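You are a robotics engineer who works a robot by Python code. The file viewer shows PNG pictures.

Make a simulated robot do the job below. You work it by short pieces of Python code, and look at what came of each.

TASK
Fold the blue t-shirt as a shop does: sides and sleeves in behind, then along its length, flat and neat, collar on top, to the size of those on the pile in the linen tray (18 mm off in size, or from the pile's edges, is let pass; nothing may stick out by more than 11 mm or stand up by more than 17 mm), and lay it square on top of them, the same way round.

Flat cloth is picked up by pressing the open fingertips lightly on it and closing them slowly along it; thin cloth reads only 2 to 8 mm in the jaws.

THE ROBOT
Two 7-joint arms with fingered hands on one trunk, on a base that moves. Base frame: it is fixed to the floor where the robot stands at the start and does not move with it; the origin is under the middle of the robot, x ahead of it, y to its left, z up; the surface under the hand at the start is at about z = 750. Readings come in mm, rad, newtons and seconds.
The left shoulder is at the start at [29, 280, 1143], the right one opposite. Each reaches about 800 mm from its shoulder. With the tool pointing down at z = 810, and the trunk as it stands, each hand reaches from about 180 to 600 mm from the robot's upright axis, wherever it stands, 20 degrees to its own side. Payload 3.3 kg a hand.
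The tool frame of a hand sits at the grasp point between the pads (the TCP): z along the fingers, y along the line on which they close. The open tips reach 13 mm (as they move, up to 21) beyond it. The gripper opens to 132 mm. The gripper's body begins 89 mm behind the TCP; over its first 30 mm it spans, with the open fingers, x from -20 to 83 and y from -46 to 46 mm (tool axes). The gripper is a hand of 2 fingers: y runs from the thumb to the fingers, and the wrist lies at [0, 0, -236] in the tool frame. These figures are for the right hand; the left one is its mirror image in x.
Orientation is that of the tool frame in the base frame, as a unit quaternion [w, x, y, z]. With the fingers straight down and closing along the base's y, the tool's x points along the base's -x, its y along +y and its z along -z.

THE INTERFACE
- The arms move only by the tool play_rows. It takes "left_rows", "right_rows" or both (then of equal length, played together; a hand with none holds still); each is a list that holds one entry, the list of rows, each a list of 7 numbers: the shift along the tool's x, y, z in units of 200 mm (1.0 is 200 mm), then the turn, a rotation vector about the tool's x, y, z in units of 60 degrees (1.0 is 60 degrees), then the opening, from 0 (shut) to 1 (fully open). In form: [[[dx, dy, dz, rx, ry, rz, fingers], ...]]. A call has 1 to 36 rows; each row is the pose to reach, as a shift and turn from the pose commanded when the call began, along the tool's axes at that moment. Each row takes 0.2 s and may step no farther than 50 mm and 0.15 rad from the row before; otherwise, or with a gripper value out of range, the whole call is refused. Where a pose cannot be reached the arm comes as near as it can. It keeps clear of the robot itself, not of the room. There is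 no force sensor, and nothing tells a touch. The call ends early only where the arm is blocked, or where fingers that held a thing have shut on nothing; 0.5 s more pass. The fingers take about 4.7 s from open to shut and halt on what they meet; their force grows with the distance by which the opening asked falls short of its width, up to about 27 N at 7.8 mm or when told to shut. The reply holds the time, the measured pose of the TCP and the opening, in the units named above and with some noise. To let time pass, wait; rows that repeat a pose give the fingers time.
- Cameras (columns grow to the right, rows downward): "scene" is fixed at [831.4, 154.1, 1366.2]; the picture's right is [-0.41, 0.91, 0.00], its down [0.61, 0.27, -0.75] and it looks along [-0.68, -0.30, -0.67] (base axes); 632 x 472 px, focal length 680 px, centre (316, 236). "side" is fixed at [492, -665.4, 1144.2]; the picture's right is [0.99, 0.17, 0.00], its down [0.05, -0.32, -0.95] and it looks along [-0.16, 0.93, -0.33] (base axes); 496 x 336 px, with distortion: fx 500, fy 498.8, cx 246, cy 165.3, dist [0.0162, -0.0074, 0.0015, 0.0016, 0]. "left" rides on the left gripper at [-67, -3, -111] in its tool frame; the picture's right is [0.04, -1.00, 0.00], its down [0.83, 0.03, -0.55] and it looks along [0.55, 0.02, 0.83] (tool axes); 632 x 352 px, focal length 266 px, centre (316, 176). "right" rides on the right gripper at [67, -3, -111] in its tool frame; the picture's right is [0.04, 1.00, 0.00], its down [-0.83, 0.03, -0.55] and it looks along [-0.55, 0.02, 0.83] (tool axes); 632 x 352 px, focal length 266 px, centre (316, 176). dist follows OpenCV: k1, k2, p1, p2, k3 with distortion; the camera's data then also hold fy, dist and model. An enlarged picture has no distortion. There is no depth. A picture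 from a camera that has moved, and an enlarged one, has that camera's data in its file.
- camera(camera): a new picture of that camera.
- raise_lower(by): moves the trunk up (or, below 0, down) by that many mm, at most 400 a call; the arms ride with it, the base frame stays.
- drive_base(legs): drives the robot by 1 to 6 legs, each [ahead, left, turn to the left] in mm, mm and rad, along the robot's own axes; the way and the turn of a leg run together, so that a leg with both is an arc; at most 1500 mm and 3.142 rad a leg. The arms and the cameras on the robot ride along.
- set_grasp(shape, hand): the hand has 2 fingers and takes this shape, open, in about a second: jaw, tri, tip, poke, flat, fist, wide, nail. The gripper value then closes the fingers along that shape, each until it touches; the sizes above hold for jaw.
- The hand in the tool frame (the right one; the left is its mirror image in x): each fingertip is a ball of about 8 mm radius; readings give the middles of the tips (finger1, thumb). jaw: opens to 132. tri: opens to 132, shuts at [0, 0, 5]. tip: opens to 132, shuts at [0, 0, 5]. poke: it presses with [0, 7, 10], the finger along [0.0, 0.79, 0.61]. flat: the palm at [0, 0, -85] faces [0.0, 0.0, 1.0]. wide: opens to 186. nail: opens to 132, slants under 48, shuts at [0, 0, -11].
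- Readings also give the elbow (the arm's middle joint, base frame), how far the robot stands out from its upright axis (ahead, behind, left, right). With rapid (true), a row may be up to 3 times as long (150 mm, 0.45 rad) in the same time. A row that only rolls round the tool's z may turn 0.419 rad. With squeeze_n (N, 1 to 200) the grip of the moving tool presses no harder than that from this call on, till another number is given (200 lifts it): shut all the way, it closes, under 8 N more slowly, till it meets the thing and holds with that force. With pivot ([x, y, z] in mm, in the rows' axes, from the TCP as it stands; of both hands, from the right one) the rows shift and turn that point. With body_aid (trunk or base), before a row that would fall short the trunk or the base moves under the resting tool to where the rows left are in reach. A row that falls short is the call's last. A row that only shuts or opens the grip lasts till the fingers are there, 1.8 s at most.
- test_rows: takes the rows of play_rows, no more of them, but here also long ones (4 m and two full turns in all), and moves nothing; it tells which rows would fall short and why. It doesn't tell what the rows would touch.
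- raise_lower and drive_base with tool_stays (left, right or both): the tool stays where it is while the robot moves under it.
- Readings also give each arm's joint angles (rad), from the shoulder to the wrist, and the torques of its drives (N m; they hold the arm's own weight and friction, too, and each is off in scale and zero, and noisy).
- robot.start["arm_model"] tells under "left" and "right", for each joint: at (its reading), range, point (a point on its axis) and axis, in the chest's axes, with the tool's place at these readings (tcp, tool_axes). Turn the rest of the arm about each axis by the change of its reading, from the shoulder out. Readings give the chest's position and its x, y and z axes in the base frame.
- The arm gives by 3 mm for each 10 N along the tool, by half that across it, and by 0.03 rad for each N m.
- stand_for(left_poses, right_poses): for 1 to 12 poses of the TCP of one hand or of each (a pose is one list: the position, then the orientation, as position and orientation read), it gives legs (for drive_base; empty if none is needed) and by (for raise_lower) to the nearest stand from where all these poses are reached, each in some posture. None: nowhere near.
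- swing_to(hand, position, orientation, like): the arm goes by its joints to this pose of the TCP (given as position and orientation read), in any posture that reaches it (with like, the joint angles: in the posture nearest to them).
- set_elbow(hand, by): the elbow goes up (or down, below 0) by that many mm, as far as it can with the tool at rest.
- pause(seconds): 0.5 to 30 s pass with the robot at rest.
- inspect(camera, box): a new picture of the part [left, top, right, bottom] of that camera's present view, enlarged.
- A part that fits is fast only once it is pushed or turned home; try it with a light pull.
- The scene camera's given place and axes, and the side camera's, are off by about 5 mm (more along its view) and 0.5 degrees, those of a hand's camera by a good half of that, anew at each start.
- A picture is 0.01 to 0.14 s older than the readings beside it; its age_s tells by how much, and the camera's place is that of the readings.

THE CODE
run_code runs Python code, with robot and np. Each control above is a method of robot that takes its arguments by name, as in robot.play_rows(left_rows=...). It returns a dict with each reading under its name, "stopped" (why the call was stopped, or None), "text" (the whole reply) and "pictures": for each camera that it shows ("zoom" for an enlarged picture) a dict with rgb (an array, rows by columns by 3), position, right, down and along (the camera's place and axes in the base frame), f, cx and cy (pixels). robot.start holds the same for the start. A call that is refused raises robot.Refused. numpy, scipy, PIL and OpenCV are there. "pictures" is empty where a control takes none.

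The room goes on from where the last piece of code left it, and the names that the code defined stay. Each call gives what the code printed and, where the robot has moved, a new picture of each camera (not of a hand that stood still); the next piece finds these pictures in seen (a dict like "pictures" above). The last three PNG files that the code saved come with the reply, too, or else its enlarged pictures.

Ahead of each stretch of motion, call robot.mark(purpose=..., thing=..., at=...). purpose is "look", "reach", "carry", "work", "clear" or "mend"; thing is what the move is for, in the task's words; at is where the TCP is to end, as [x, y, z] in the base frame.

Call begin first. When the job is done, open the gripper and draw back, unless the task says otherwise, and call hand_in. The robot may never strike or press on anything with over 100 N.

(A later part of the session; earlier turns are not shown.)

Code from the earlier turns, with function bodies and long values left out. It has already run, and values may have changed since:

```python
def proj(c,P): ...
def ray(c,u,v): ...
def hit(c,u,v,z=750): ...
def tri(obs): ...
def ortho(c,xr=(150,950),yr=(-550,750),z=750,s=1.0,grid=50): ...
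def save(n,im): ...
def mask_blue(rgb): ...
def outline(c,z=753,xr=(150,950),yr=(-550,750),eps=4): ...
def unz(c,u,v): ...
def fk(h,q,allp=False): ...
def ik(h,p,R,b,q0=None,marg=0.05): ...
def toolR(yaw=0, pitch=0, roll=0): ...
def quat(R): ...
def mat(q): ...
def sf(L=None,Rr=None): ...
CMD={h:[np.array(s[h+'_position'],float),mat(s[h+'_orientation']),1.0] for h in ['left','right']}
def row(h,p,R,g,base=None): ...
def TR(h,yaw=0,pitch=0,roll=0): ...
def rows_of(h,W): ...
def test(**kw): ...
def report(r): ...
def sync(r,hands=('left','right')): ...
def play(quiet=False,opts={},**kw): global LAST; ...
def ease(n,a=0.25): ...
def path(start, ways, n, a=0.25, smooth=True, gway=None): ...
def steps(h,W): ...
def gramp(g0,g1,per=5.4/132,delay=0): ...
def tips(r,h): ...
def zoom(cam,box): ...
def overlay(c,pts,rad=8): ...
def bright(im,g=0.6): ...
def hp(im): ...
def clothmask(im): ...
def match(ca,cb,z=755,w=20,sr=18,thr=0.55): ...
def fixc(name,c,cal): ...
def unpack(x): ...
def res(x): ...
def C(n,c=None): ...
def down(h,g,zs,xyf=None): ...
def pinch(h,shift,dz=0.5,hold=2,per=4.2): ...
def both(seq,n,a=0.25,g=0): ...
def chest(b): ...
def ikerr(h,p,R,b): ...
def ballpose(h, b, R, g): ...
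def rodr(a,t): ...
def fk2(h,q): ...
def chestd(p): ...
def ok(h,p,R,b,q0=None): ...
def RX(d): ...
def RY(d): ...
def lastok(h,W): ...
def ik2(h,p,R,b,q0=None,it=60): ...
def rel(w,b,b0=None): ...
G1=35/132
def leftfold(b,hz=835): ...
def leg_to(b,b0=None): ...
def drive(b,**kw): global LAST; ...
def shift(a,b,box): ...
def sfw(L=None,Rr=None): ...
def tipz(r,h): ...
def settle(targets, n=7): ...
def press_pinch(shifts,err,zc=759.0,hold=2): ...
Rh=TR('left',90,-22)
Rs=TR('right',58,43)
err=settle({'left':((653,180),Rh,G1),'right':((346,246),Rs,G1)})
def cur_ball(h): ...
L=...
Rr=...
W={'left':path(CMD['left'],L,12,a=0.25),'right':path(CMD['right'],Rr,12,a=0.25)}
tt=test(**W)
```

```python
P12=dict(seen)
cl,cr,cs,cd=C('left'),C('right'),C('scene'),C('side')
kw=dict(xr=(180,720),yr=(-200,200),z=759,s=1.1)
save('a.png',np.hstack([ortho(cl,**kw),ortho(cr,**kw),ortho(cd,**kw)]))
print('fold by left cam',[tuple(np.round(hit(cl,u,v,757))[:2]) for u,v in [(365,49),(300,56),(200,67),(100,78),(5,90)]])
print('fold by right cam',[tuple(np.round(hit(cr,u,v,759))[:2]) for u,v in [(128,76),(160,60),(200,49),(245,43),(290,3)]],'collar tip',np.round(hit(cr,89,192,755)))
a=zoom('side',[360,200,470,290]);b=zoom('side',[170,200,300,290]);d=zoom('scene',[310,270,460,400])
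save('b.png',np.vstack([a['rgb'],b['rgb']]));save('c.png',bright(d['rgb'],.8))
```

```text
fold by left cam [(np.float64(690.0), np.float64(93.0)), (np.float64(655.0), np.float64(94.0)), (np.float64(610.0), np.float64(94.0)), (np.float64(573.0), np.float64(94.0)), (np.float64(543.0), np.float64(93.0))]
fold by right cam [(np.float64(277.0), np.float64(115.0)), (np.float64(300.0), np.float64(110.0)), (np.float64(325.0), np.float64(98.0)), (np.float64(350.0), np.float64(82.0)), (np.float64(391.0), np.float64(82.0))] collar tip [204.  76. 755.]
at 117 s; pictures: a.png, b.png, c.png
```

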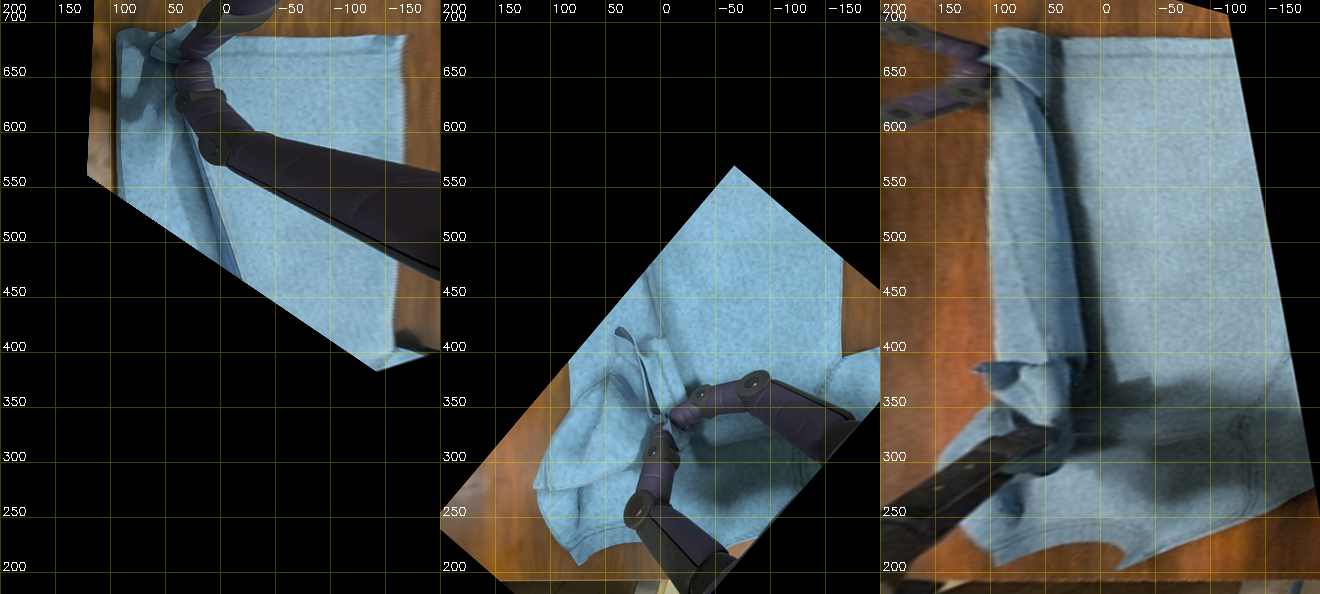

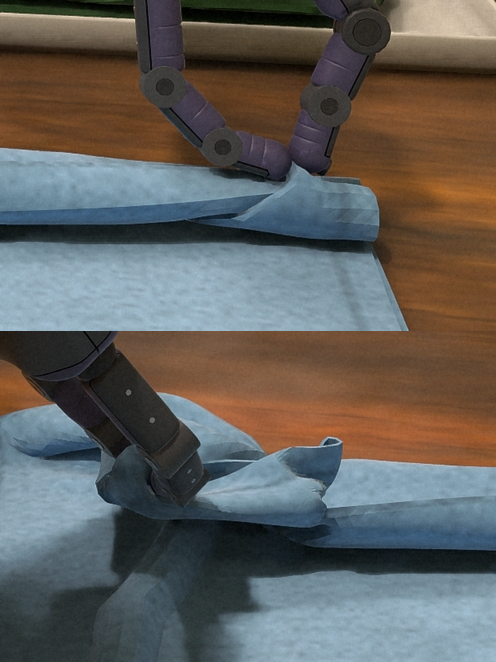

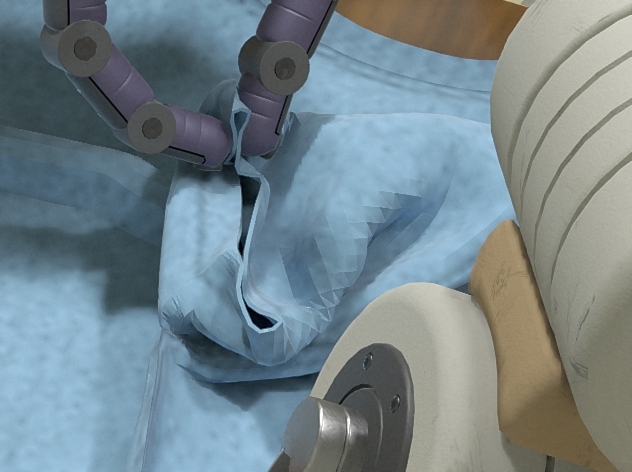

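```python
Ra=RX(-16)@RY(-12)@TR('left',90,0)
L1=path(CMD['left'],[ballpose('left',[652,88,808],RX(-17)@RY(-16)@TR('left',90,0),0),ballpose('left',[652,122,815],Ra,0)],9,a=0.3)
R1_=path(CMD['right'],[ballpose('right',[340,45,850],TR('right',48,37),0),ballpose('right',[350,115,872],TR('right',50,42),0)],9,a=0.3)
best=None
for extra in (30,20,10,0):
    L2=path(L1[-1],[ballpose('left',[653,102,806],RX(-12)@RY(-16)@TR('left',90,0),0),ballpose('left',[653,87,788],RX(-8)@RY(-20)@TR('left',90,0),0)],10,a=0.3)
    R2_=path(R1_[-1],[ballpose('right',[356,58,850],RX(extra*.5)@TR('right',42,38),0),ballpose('right',[360,16,802],RX(extra)@TR('right',40,36),0)],10,a=0.3)
    tt=test(left=L1+L2,right=R1_+R2_);print(extra,tt.split('\n')[0],steps('right',R1_+R2_))
    if 'every row' in tt: best=dict(left=L1+L2,right=R1_+R2_);break
robot.mark(purpose='mend',thing='blue t-shirt, left fold too far in',at=[653,87,792])
if best: r=play(**best)
```

```text
30 right hand would fall short: row 18, 19 (row 18: joint 3, 7 at its end (1 is at the shoulder); short by 11.0 mm and 0.035 rad; another posture of the arm reaches the last pose; with body_aid the robot looks for a place from which the rows are in reach) [23.298  0.072]
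20 every row is in reach [23.298  0.055]
left [651.3  87.3 793. ] err [ 0.  -0.4  0.3] rot [-0.001 -0.001 -0.002] w 10.5 [[-0.8, 6.9, 1.7], [-0.6, -9.1, 3.6]] q [1.585, -0.131, -2.005, 0.604, -1.009, 0.072, -0.403] tq [17.27, 0.52, 3.69, -1.85, 0.29, -0.19, -0.2] elb [409.0, 275.0, 1122.0]
right [357.6  12.2 805.2] err [-0.1 -0.6  0. ] rot [-0.001  0.002  0.001] w 11.2 [[-0.1, 5.6, 2.1], [-0.4, -8.7, 2.9]] q [1.677, 0.576, -2.463, 2.147, 0.171, -0.339, -3.018] tq [11.09, 0.4, 4.55, 2.37, 0.97, 0.12, -0.07] elb [192.0, -328.0, 1137.0]
t 122.0 stopped None base [44.2, 161.4, -0.3] chest [58.5, 155.0, 1142.1] [0.955, -0.2929, -0.0468]
at 122 s; pictures: scene, right, left, side
```

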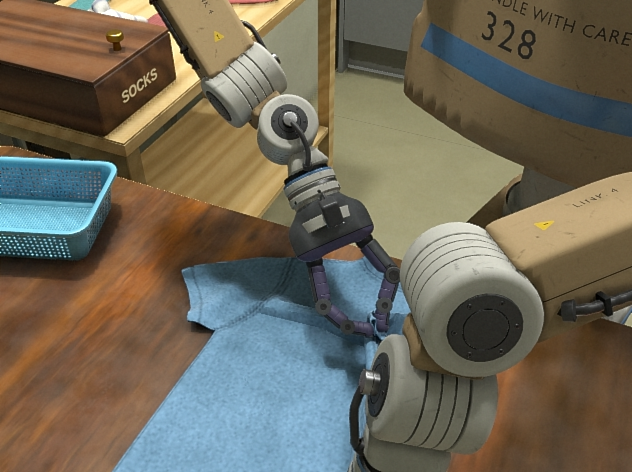

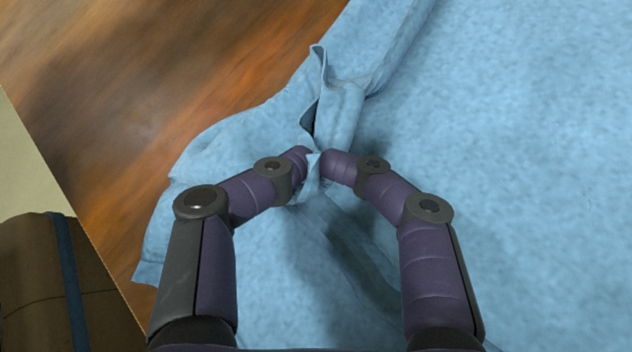

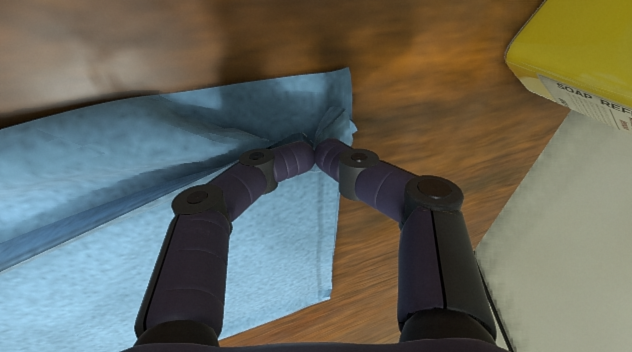

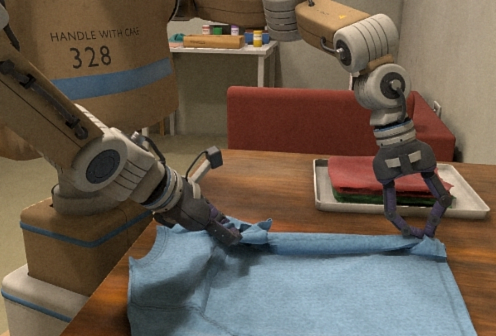

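```python
cl,cr,cs,cd=C('left'),C('right'),C('scene'),C('side')
kw=dict(xr=(180,720),yr=(-200,200),z=759,s=1.1)
save('a.png',np.hstack([ortho(cl,**kw),ortho(cr,**kw),ortho(cd,**kw)]))
print('fold by left cam',[tuple(np.round(hit(cl,u,v,757))[:2]) for u,v in [(349,68),(280,77),(200,89),(100,106),(5,127)]],'right hem corner',np.round(hit(cl,331,299,754)))
print('fold by right cam',[tuple(np.round(hit(cr,u,v,759))[:2]) for u,v in [(168,180),(190,140),(225,117),(270,100),(300,65),(347,2)]],'collar tip',np.round(hit(cr,132,281,755)))
a=zoom('side',[360,200,470,290]);b=zoom('side',[170,190,300,280])
save('b.png',np.vstack([a['rgb'],b['rgb']]))
```

```text
fold by left cam [(np.float64(687.0), np.float64(115.0)), (np.float64(647.0), np.float64(115.0)), (np.float64(608.0), np.float64(114.0)), (np.float64(565.0), np.float64(112.0)), (np.float64(529.0), np.float64(109.0))] right hem corner [ 691. -179.  754.]
fold by right cam [(np.float64(274.0), np.float64(118.0)), (np.float64(309.0), np.float64(130.0)), (np.float64(342.0), np.float64(120.0)), (np.float64(376.0), np.float64(98.0)), (np.float64(413.0), np.float64(100.0)), (np.float64(480.0), np.float64(109.0))] collar tip [204.  81. 755.]
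at 122 s; pictures: a.png, b.png
```

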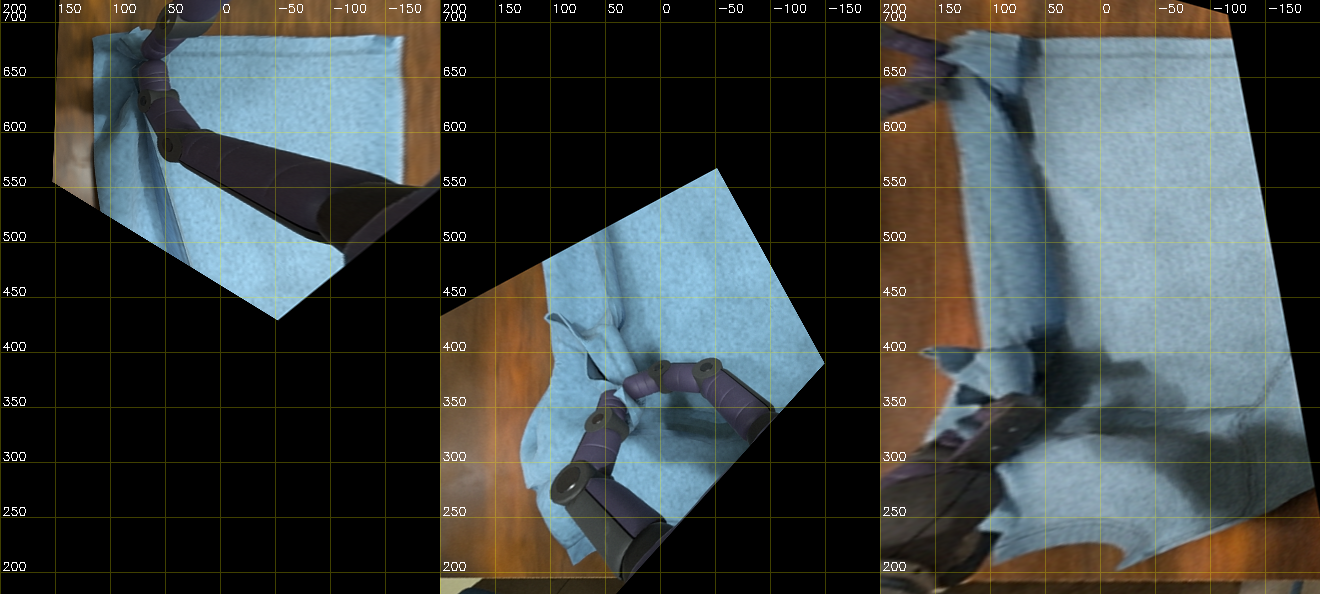

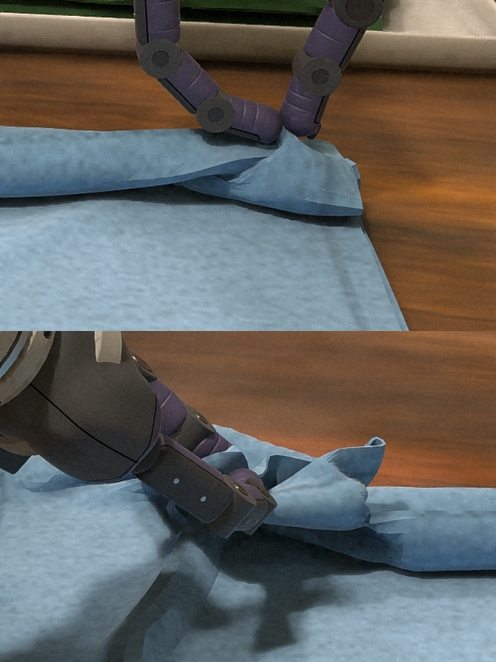

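```python
GR=28/132
p,R,_=CMD['left'];w=[(p+[0,-3,-2],R,0),(p+[0,-7,-4],R,0)]
w+=[(p+[0,-7-1.5*i,-4],R,i*5.4/132) for i in range(1,5)]
w+=path(w[-1],[ballpose('left',[652,82,830],RX(-18)@RY(-14)@TR('left',90,0),GR)],7,a=0.3,gway=gramp(w[-1][2],GR))
p,R,_=CMD['right'];v=[(p+[0,-2,-3],R,0),(p+[0,-4,-6],R,0)]
v+=[(p+[0,-4-1.5*i,-6],R,i*5.4/132) for i in range(1,5)]
v+=path(v[-1],[ballpose('right',[345,-10,855],TR('right',35,30),GR)],7,a=0.3,gway=gramp(v[-1][2],GR))
tt=test(left=w,right=v);print(tt,steps('right',v))
robot.mark(purpose='clear',thing='blue t-shirt',at=[652,82,835])
if 'every row' in tt: r=play(left=w,right=v)
```

```text
every row is in reach
left fingertips at the last pose, as now bent (base frame): [[645.0, 82.0, 831.0], [660.0, 83.0, 834.0]]
right fingertips at the last pose, as now bent (base frame): [[348.0, -16.0, 857.0], [339.0, -4.0, 857.0]] [12.978  0.088]
left [650.5  83.3 834.8] err [-0.3 -0.2  0.2] rot [ 0.004 -0.001  0.001] w 25.8 [[-0.4, 22.2, 5.7], [-0.4, -21.7, 4.9]] q [1.649, 0.038, -1.847, 0.744, -1.011, 0.157, -0.44] tq [18.08, 0.85, 5.16, -1.11, 0.41, -0.07, -0.1] elb [430.0, 319.0, 1145.0]
right [343.1 -12.3 859.1] err [ 0.1 -0.9 -0.2] rot [ 0.003 -0.004  0.004] w 26.9 [[-0.3, 23.1, 5.0], [0.3, -23.4, 5.0]] q [2.073, 0.316, -2.225, 2.367, -0.606, -0.454, -2.231] tq [10.59, 1.19, 4.14, 0.33, 0.36, -0.3, -0.13] elb [221.0, -259.0, 1253.0]
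t 126.0 stopped None base [44.2, 161.4, -0.3] chest [58.7, 155.6, 1142.1] [0.955, -0.2929, -0.0468]
at 126 s; pictures: scene, right, left, side
```

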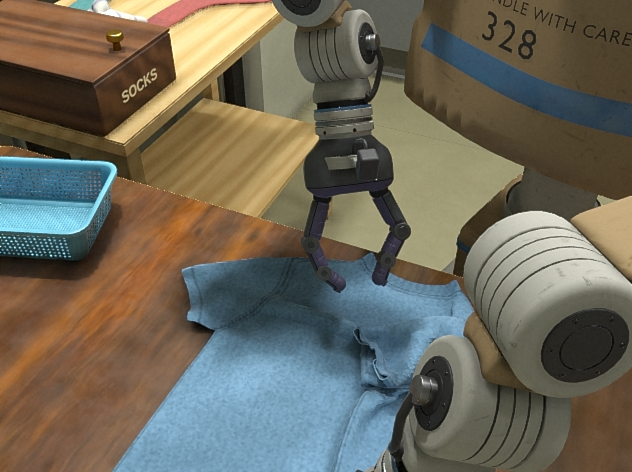

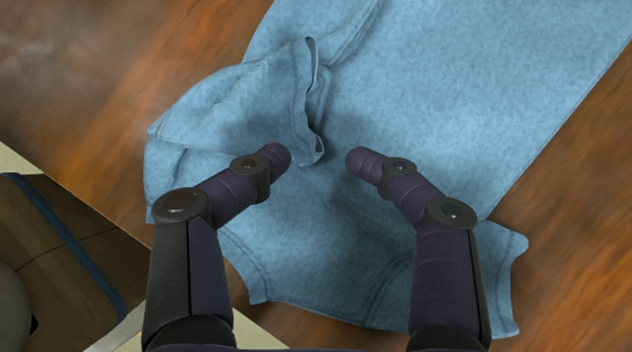

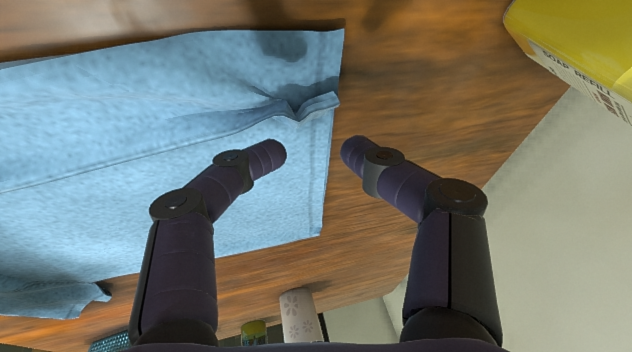

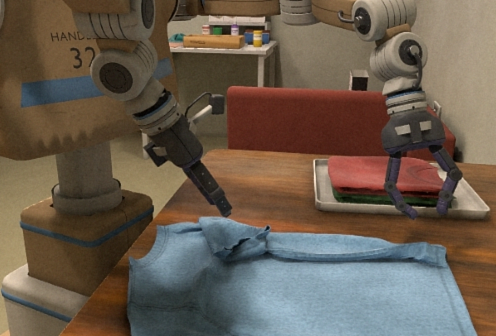

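```python
P13=dict(seen)
cl,cr,cs,cd=C('left'),C('right'),C('scene'),C('side')
kw=dict(xr=(180,720),yr=(-200,200),z=762,s=1.1)
save('a.png',np.hstack([ortho(cl,**kw),ortho(cr,**kw),ortho(cs,**kw)]))
a=zoom('side',[360,210,470,290]);b=zoom('side',[170,200,300,290]);d=zoom('scene',[330,290,480,420]);e=zoom('right',[130,20,370,200]);f=zoom('left',[180,15,380,135])
A,B,D,E,F=C('side',a),C('side',b),C('scene',d),C('right',e),C('left',f)
save('b.png',np.vstack([a['rgb'],b['rgb']]));save('c.png',np.vstack([d['rgb'],e['rgb'],f['rgb']]))
```

```text
at 126 s; pictures: a.png, b.png, c.png
```

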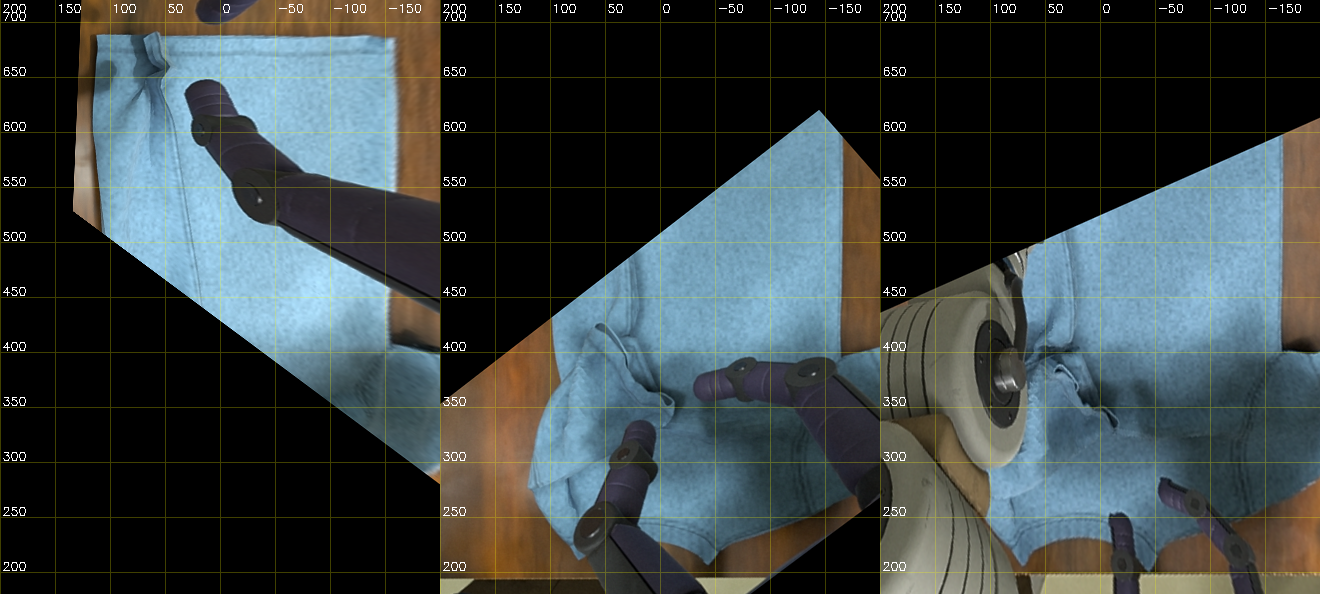

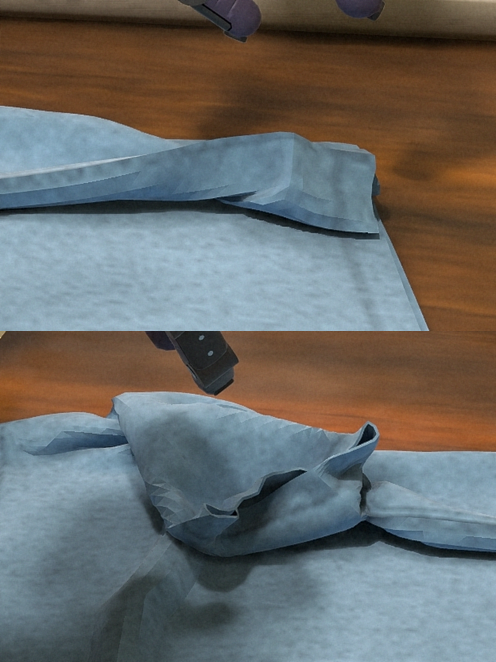

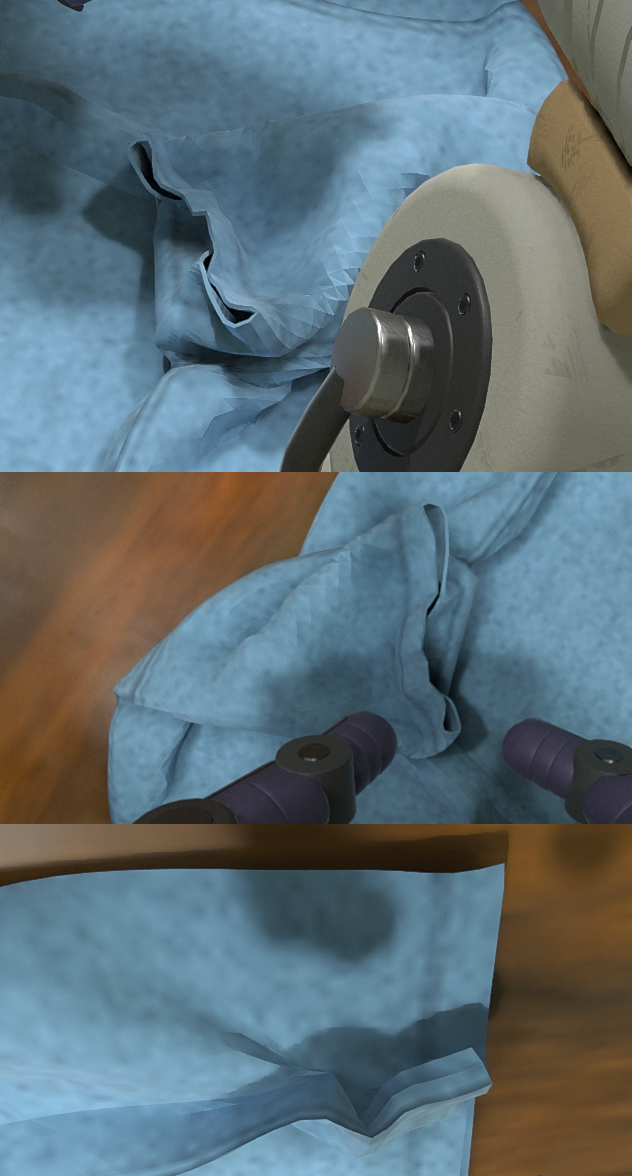

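```python
def T_(n,*o):
    P,e=tri(o);print(n,np.round(P),np.round(e,1))
T_('top corner',(D,133,145),(E,440,285),(B,172,198))
T_('lower corner',(D,243,325),(E,432,33),(B,370,91))
T_('bulge',(E,115,218),(B,115,67))
T_('underarm',(D,168,370),(E,475,91),(B,365,187))
T_('mid hem',(D,207,213),(E,428,178),(B,245,165))
T_('hem corner',(F,490,261),(A,375,153))
T_('crease',(F,368,313),(A,293,135))
T_('fold at hem',(F,504,39),(A,372,150))
print('side edge',[tuple(np.round(hit(cl,u,v,760))[:2]) for u,v in [(200,141),(100,167),(5,192)]])
```

```text
top corner [340. -12. 774.] [3.2 0.8 3.7]
lower corner [412.  47. 800.] [2.3 0.7 2.5]
bulge [279. 115. 771.] [0.3 0.3]
underarm [414.  26. 767.] [0.9 1.7 2.3]
mid hem [366.  18. 779.] [2.  6.  5.3]
hem corner [685.  70. 778.] [0.5 0.5]
crease [654.  65. 785.] [0.7 0.7]
fold at hem [692. 111. 758.] [1.7 1.7]
side edge [(np.float64(584.0), np.float64(38.0)), (np.float64(510.0), np.float64(27.0)), (np.float64(442.0), np.float64(16.0))]
at 126 s; pictures: none, as the robot has not moved
```

```python
G2=30/132
Rk=TR('right',33,12)
v=path(CMD['right'],[ballpose('right',[352,3,800],Rk,G2),ballpose('right',[353,3,765.3],Rk,G2)],9,a=0.3,gway=gramp(GR,G2))
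keep=CMD['right'];CMD['right']=list(v[-1]);v+=pinch('right',[0,0],dz=0);CMD['right']=keep
Rw=TR('left',118,-30)
w=path(CMD['left'],[ballpose('left',[661,102,790],Rw,GR),ballpose('left',[661,88,768],Rw,GR)],7,a=0.3)
w+=[ballpose('left',[661+dx,y,z],Rw,GR) for dx,y,z in [(0,81,766),(0,73,765.3),(0,64,765),(.5,55,765),(1,46,765),(1,38,765),(1,31,766),(1,27,771),(1,27,782),(0,31,794),(0,35,802)]]
n=max(len(v),len(w));v+=[v[-1]]*(n-len(v));w+=[w[-1]]*(n-len(w))
tt=test(left=w,right=v);print(tt,steps('left',w),steps('right',v))
robot.mark(purpose='work',thing='blue t-shirt, smooth the left flap and sleeve',at=[353,3,770])
if 'every row' in tt: r=play(left=w,right=v)
```

```text
every row is in reach
left fingertips at the last pose, as now bent (base frame): [[642.0, 24.0, 801.0], [681.0, 45.0, 802.0]]
right fingertips at the last pose, as now bent (base frame): [[365.0, -16.0, 765.0], [341.0, 22.0, 765.0]] [19.244  0.117] [17.971  0.067]
left [661.1  36.3 806.5] err [ 1.3 -0.9  0.2] rot [ 0.001 -0.004 -0.003] w 26.9 [[-0.2, 22.2, 4.7], [-0.4, -21.7, 4.9]] q [1.58, -0.061, -2.1, 0.586, -0.66, 0.375, 0.166] tq [18.21, -0.52, 3.99, -2.52, 0.43, 0.03, -0.21] elb [419.0, 295.0, 1118.0]
right [352.7   2.4 770.1] err [ 0.6 -0.  -0.1] rot [ 0.001 -0.003  0.003] w 9.9 [[-0.4, 6.3, 2.8], [0.1, -8.1, 1.9]] q [1.866, 0.019, -2.22, 1.943, -0.766, -0.161, -2.182] tq [11.85, 0.87, 4.38, 0.45, -0.05, -0.26, -0.05] elb [270.0, -184.0, 1198.0]
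t 130.0 stopped None base [44.2, 161.4, -0.3] chest [59.0, 155.9, 1142.0] [0.955, -0.293, -0.047]
at 130 s; pictures: scene, right, left, side
```

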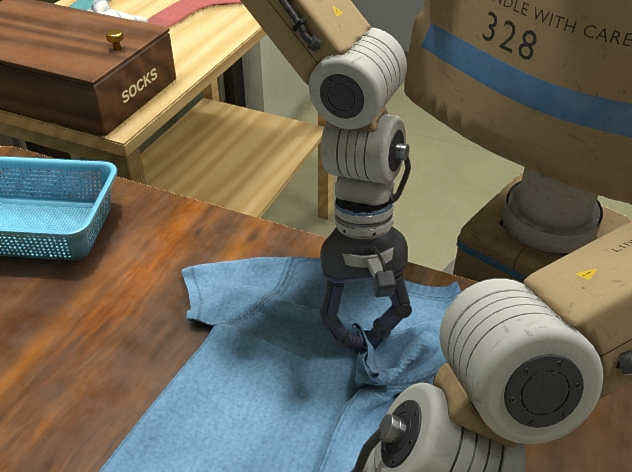

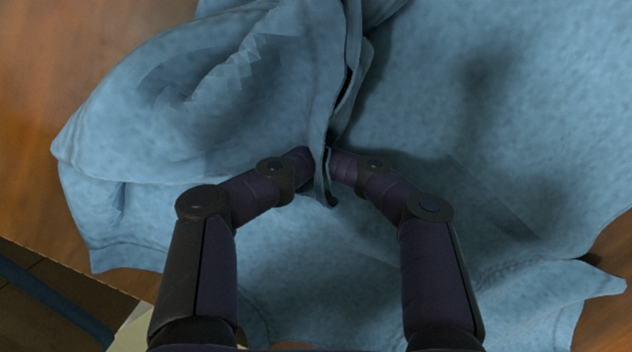

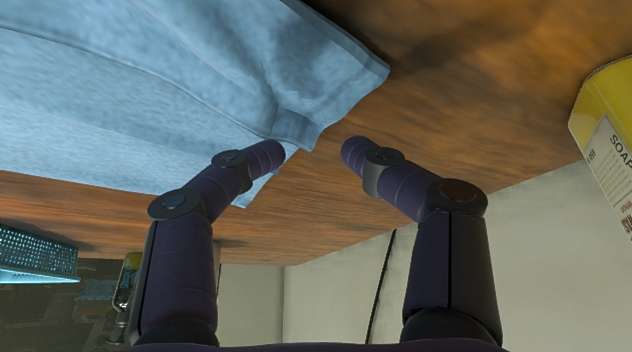

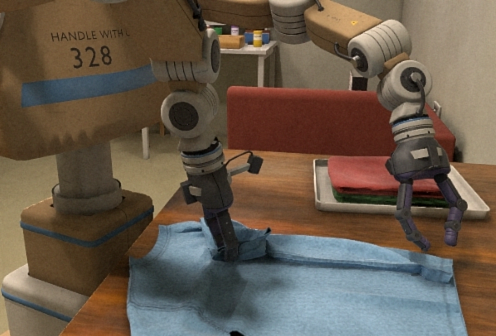

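```python
v=path(CMD['right'],[ballpose('right',[342,-14,780],RX(8)@TR('right',34,13),0),ballpose('right',[318,-44,774],RX(22)@TR('right',36,14),0)],9,a=0.3)
tt=test(right=v);print(tt)
robot.mark(purpose='work',thing='blue t-shirt, lay the left sleeve flat',at=[318,-46,778])
if 'every row' in tt: r=play(right=v)
```

```text
every row is in reach
right fingertips at the last pose, as now bent (base frame): [[322.0, -51.0, 774.0], [313.0, -40.0, 779.0]]
left [660.   35.5 806. ] err [ 0.2 -1.7 -0.3] rot [ 0.003 -0.002 -0.002] w 26.9 [[-0.2, 22.2, 4.7], [-0.4, -21.7, 4.9]] q [1.583, -0.058, -2.096, 0.595, -0.661, 0.372, 0.166] tq [18.64, -0.48, 4.2, -2.45, 0.53, -0.04, -0.12] elb [419.0, 296.0, 1118.0]
right [317.1 -46.5 777.6] err [ 0.1 -0.  -0.6] rot [-0.001 -0.003 -0.003] w 9.9 [[-0.4, 6.3, 2.8], [0.1, -8.1, 1.9]] q [1.726, 0.668, -2.251, 2.121, -0.429, -0.126, -2.775] tq [10.79, 0.47, 4.66, 1.56, 0.68, 0.17, -0.1] elb [175.0, -344.0, 1150.0]
t 132.1 stopped None base [44.2, 161.4, -0.3] chest [58.6, 154.7, 1140.9] [0.955, -0.2929, -0.0473]
at 132 s; pictures: scene, right, side
```

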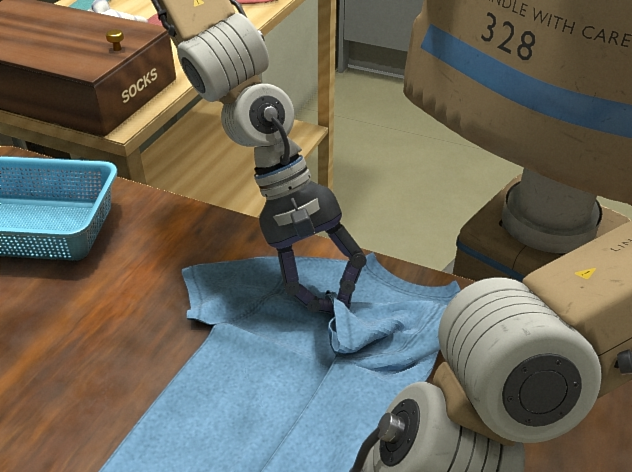

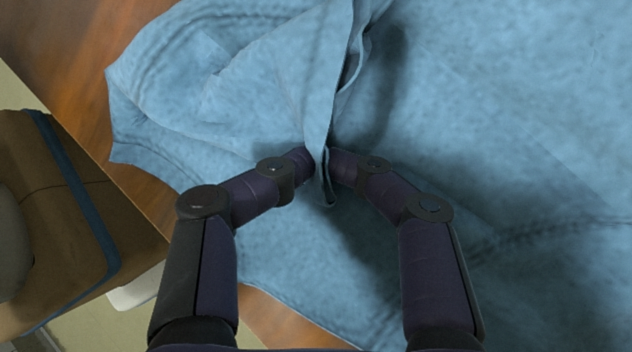

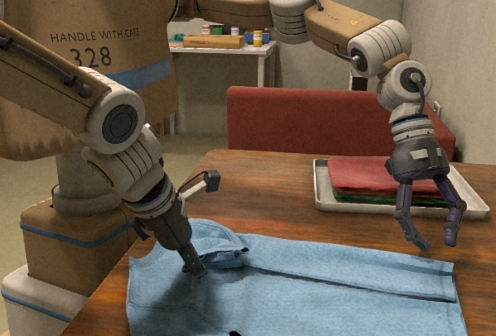

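```python
cl,cr,cs,cd=C('left',robot.camera(camera='left')['pictures']['left']),C('right'),C('scene'),C('side')
kw=dict(xr=(180,720),yr=(-230,170),z=760,s=1.1)
save('a.png',np.hstack([ortho(cl,**kw),ortho(cr,**kw),ortho(cs,**kw)]))
save('b.png',ortho(cd,**kw))
b=zoom('side',[130,200,300,310]);d=zoom('scene',[290,250,470,410])
save('c.png',np.vstack([np.pad(b['rgb'],((0,0),(0,136),(0,0))),d['rgb']]))
```

```text
at 132 s; pictures: a.png, b.png, c.png
```

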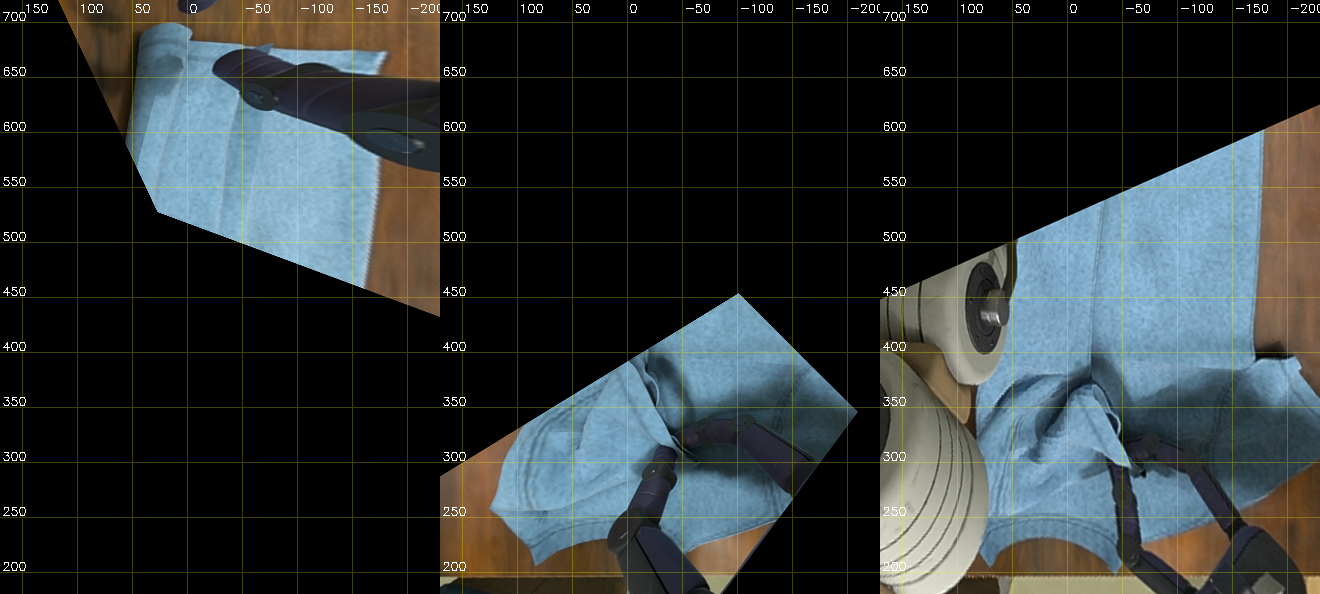

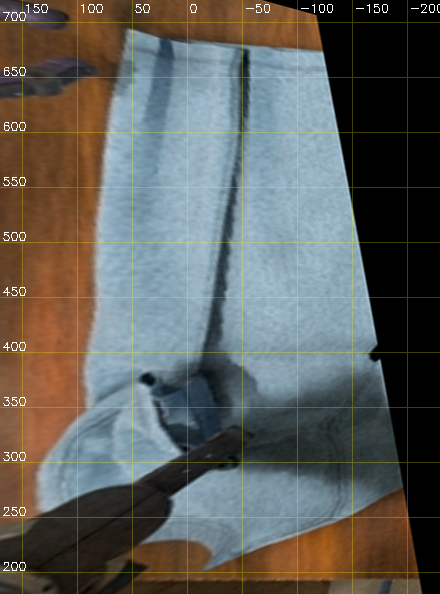

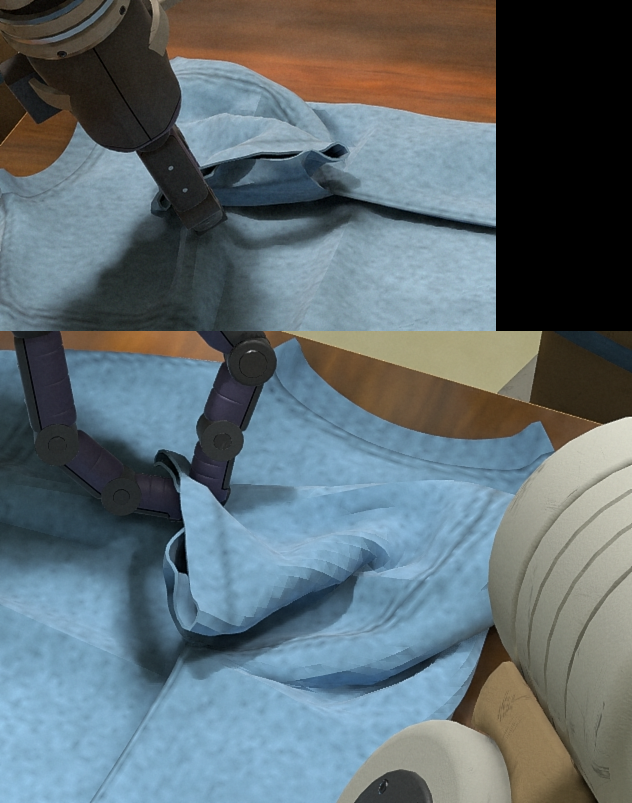

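```python
v=path(CMD['right'],[ballpose('right',[326,-20,786],RX(18)@TR('right',35,14),0),ballpose('right',[336,10,786],RX(14)@TR('right',34,14),0)],8,a=0.3)
robot.mark(purpose='mend',thing='blue t-shirt, left flap too far in',at=[336,8,790])
r=play(right=v)
def maps(z=760,yr=(-230,170),xr=(180,720),s_=1.1,cams=('left','right','scene','side')):
    pp={n:C(n,robot.camera(camera=n)['pictures'][n]) for n in cams}
    ims=[ortho(pp[n],xr=xr,yr=yr,z=z,s=s_) for n in cams]
    save('a.png',np.hstack(ims[:2]))
    if len(ims)>2: save('b.png',np.hstack(ims[2:]))
    return pp
pp=maps()
```

```text
left [660.1  35.9 805.9] err [ 0.3 -1.3 -0.4] rot [ 0.001 -0.004 -0.003] w 26.9 [[-0.2, 22.2, 4.7], [-0.4, -21.7, 4.9]] q [1.583, -0.058, -2.096, 0.597, -0.663, 0.372, 0.166] tq [18.38, -0.13, 4.49, -2.32, 0.63, 0.01, -0.13] elb [419.0, 296.0, 1118.0]
right [335.7   8.2 790.6] err [0.7 0.  0.1] rot [ 0.004 -0.005 -0.002] w 9.9 [[-0.4, 6.3, 2.8], [0.1, -8.1, 1.9]] q [1.785, 0.347, -2.149, 2.108, -0.616, -0.241, -2.402] tq [11.47, 0.4, 4.9, 0.97, 0.5, -0.07, -0.14] elb [236.0, -271.9, 1174.0]
t 134.2 stopped None base [44.2, 161.4, -0.3] chest [59.0, 155.4, 1140.9] [0.955, -0.2929, -0.0474]
at 134 s; pictures: scene, right, side, a.png, b.png
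```

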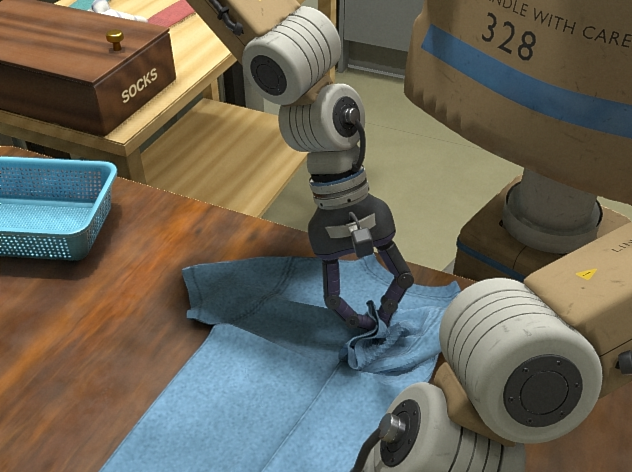

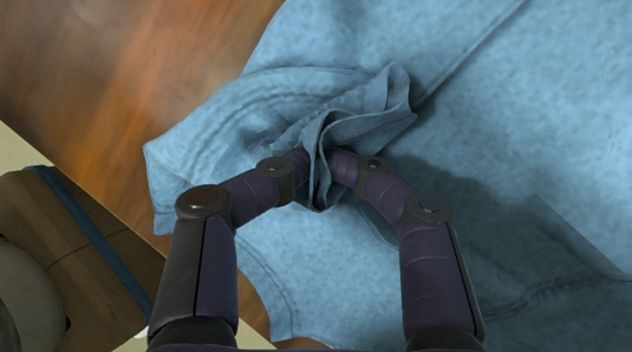

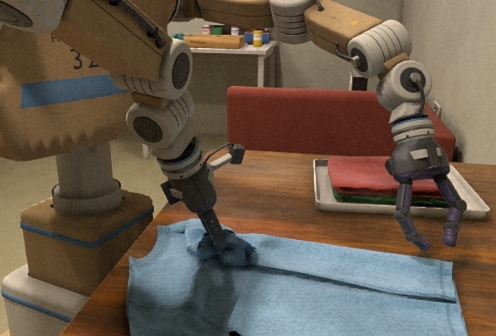

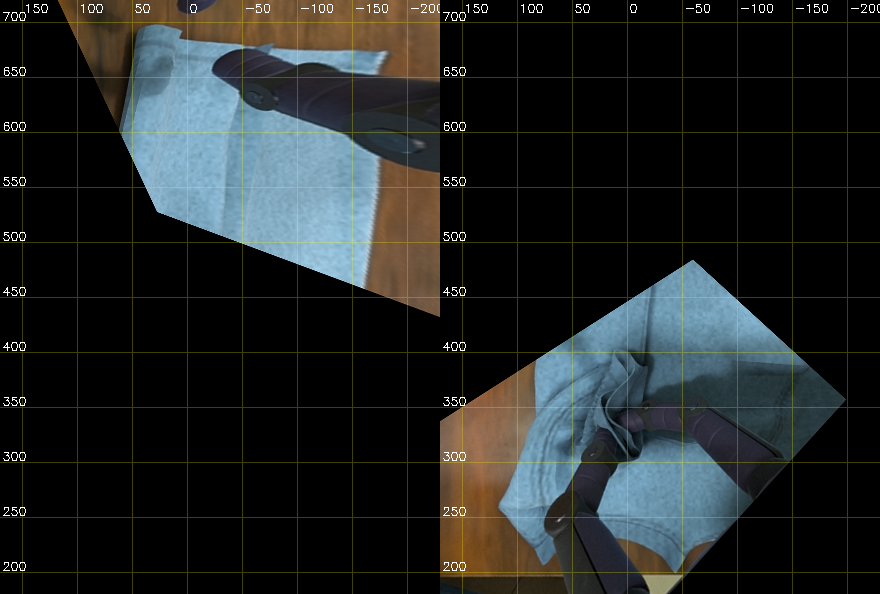

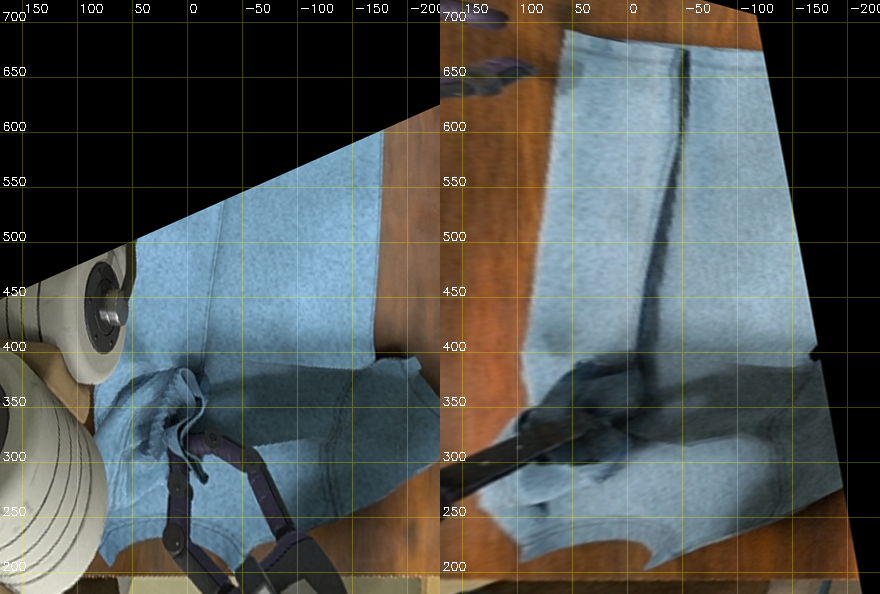

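```python
cs=pp['scene'];cr=pp['right'];cd=pp['side']
a=zoom('scene',[230,350,400,472]);A=C('scene',a);b=zoom('side',[240,230,480,330]);B=C('side',b)
save('a.png',a['rgb']);save('b.png',b['rgb'])
GP=85/132
for xc,tl,yw in [(520,-33,90),(500,-33,90),(480,-33,90),(500,-33,98)]:
    Rp=TR('left',yw,tl)
    w=path(CMD['left'],[ballpose('left',[xc+30,-35,800],Rp,GP),ballpose('left',[xc,-46,764],Rp,GP)],12,gway=gramp(GR,GP))+[ballpose('left',[xc,y,764],TR('left',yw-4,tl+5),GP) for y in (-20,20)]
    print(xc,tl,yw,test(left=w).split('\n')[0])
```

```text
520 -33 90 every row is in reach
500 -33 90 every row is in reach
480 -33 90 every row is in reach
500 -33 98 every row is in reach
at 134 s; pictures: scene, side, a.png, b.png
```

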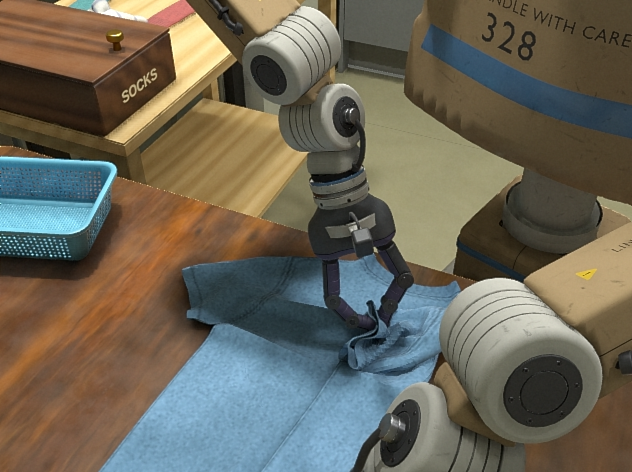

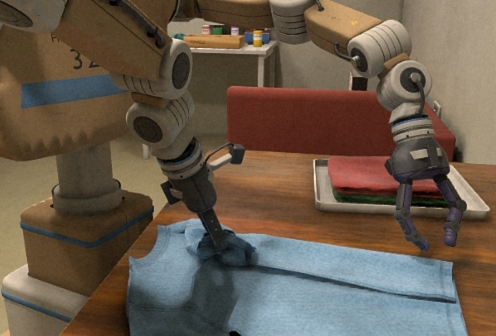

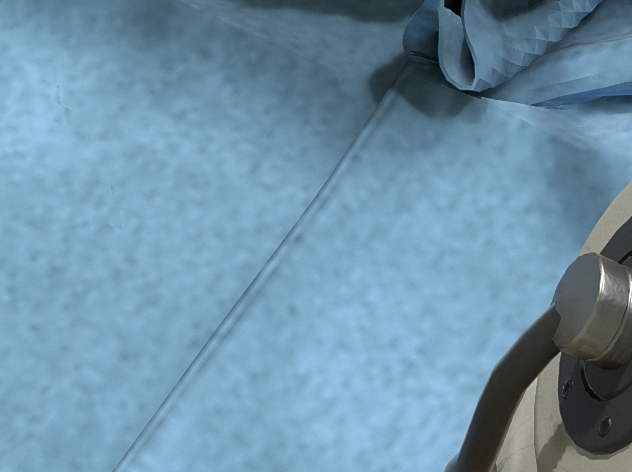

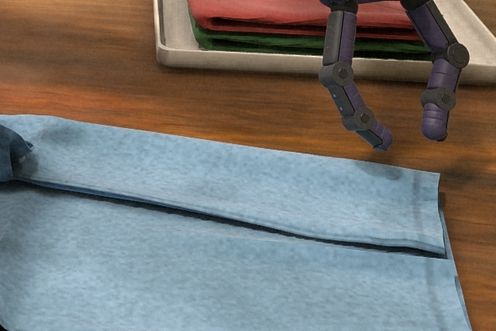

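```python
ex=[20,100,200,300,400,445];ey=[181,194,213,235,249,255]
for u,v_ in [(405,65),(300,222),(200,352),(115,468)]:
    zs=np.arange(752,775,0.5);d=[]
    for z in zs:
        q=proj(B,hit(A,u,v_,z));d.append(abs(q[1]-np.interp(q[0],ex,ey)))
    print(np.round(hit(A,u,v_,zs[int(np.argmin(d))])))
Rp=TR('left',82,-33)
w=path(CMD['left'],[ballpose('left',[560,-38,800],TR('left',90,-33),GP),ballpose('left',[521,-52,775],Rp,GP)],13,a=0.25,gway=gramp(GR,GP))
w+=[ballpose('left',[520,-51,767],Rp,GP),ballpose('left',[520,-49,763.8],Rp,GP)]
for f in ease(14,0.2): w.append(ballpose('left',[520,-49+65*f,763.8],TR('left',82+6*f,-33+3*f),GP))
tt=test(left=w);print(tt,steps('left',w))
robot.mark(purpose='mend',thing='blue t-shirt, left flap too far in',at=[520,18,768])
if 'every row' in tt:
    r=play(left=w);print(np.round(tips(r,'left'),1));pp=maps()
```

```text
[386. -14. 762.]
[449. -21. 762.]
[498. -28. 761.]
[537. -34. 760.]
every row is in reach
left fingertips at the last pose, as now bent (base frame): [[498.0, 16.0, 763.0], [542.0, 15.0, 763.0]] [18.393  0.065]
left [520.6  17.6 768.3] err [ 0.5 -0.9  0.2] rot [-0.002 -0.002 -0.001] w 85.3 [[-0.3, 49.1, 6.1], [0.6, -51.8, 4.9]] q [1.607, 0.094, -2.114, 1.183, -0.522, 0.244, -0.051] tq [17.0, -0.15, 5.93, -1.13, 0.49, 0.13, -0.22] elb [436.0, 337.0, 1125.0]
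right [335.4   8.1 790.4] err [ 0.4 -0.1 -0.1] rot [ 0.004 -0.005  0.   ] w 9.9 [[-0.4, 6.3, 2.8], [0.1, -8.1, 1.9]] q [1.782, 0.349, -2.149, 2.107, -0.614, -0.241, -2.405] tq [12.0, 0.44, 4.92, 1.06, 0.49, -0.1, -0.09] elb [236.0, -271.9, 1174.0]
t 141.1 stopped None base [44.2, 161.4, -0.3] chest [58.7, 155.5, 1141.4] [0.955, -0.2929, -0.047]
[[471.4  16.6 762.8]
 [572.3  12.8 764.5]]
at 141 s; pictures: scene, left, side, a.png, b.png
```

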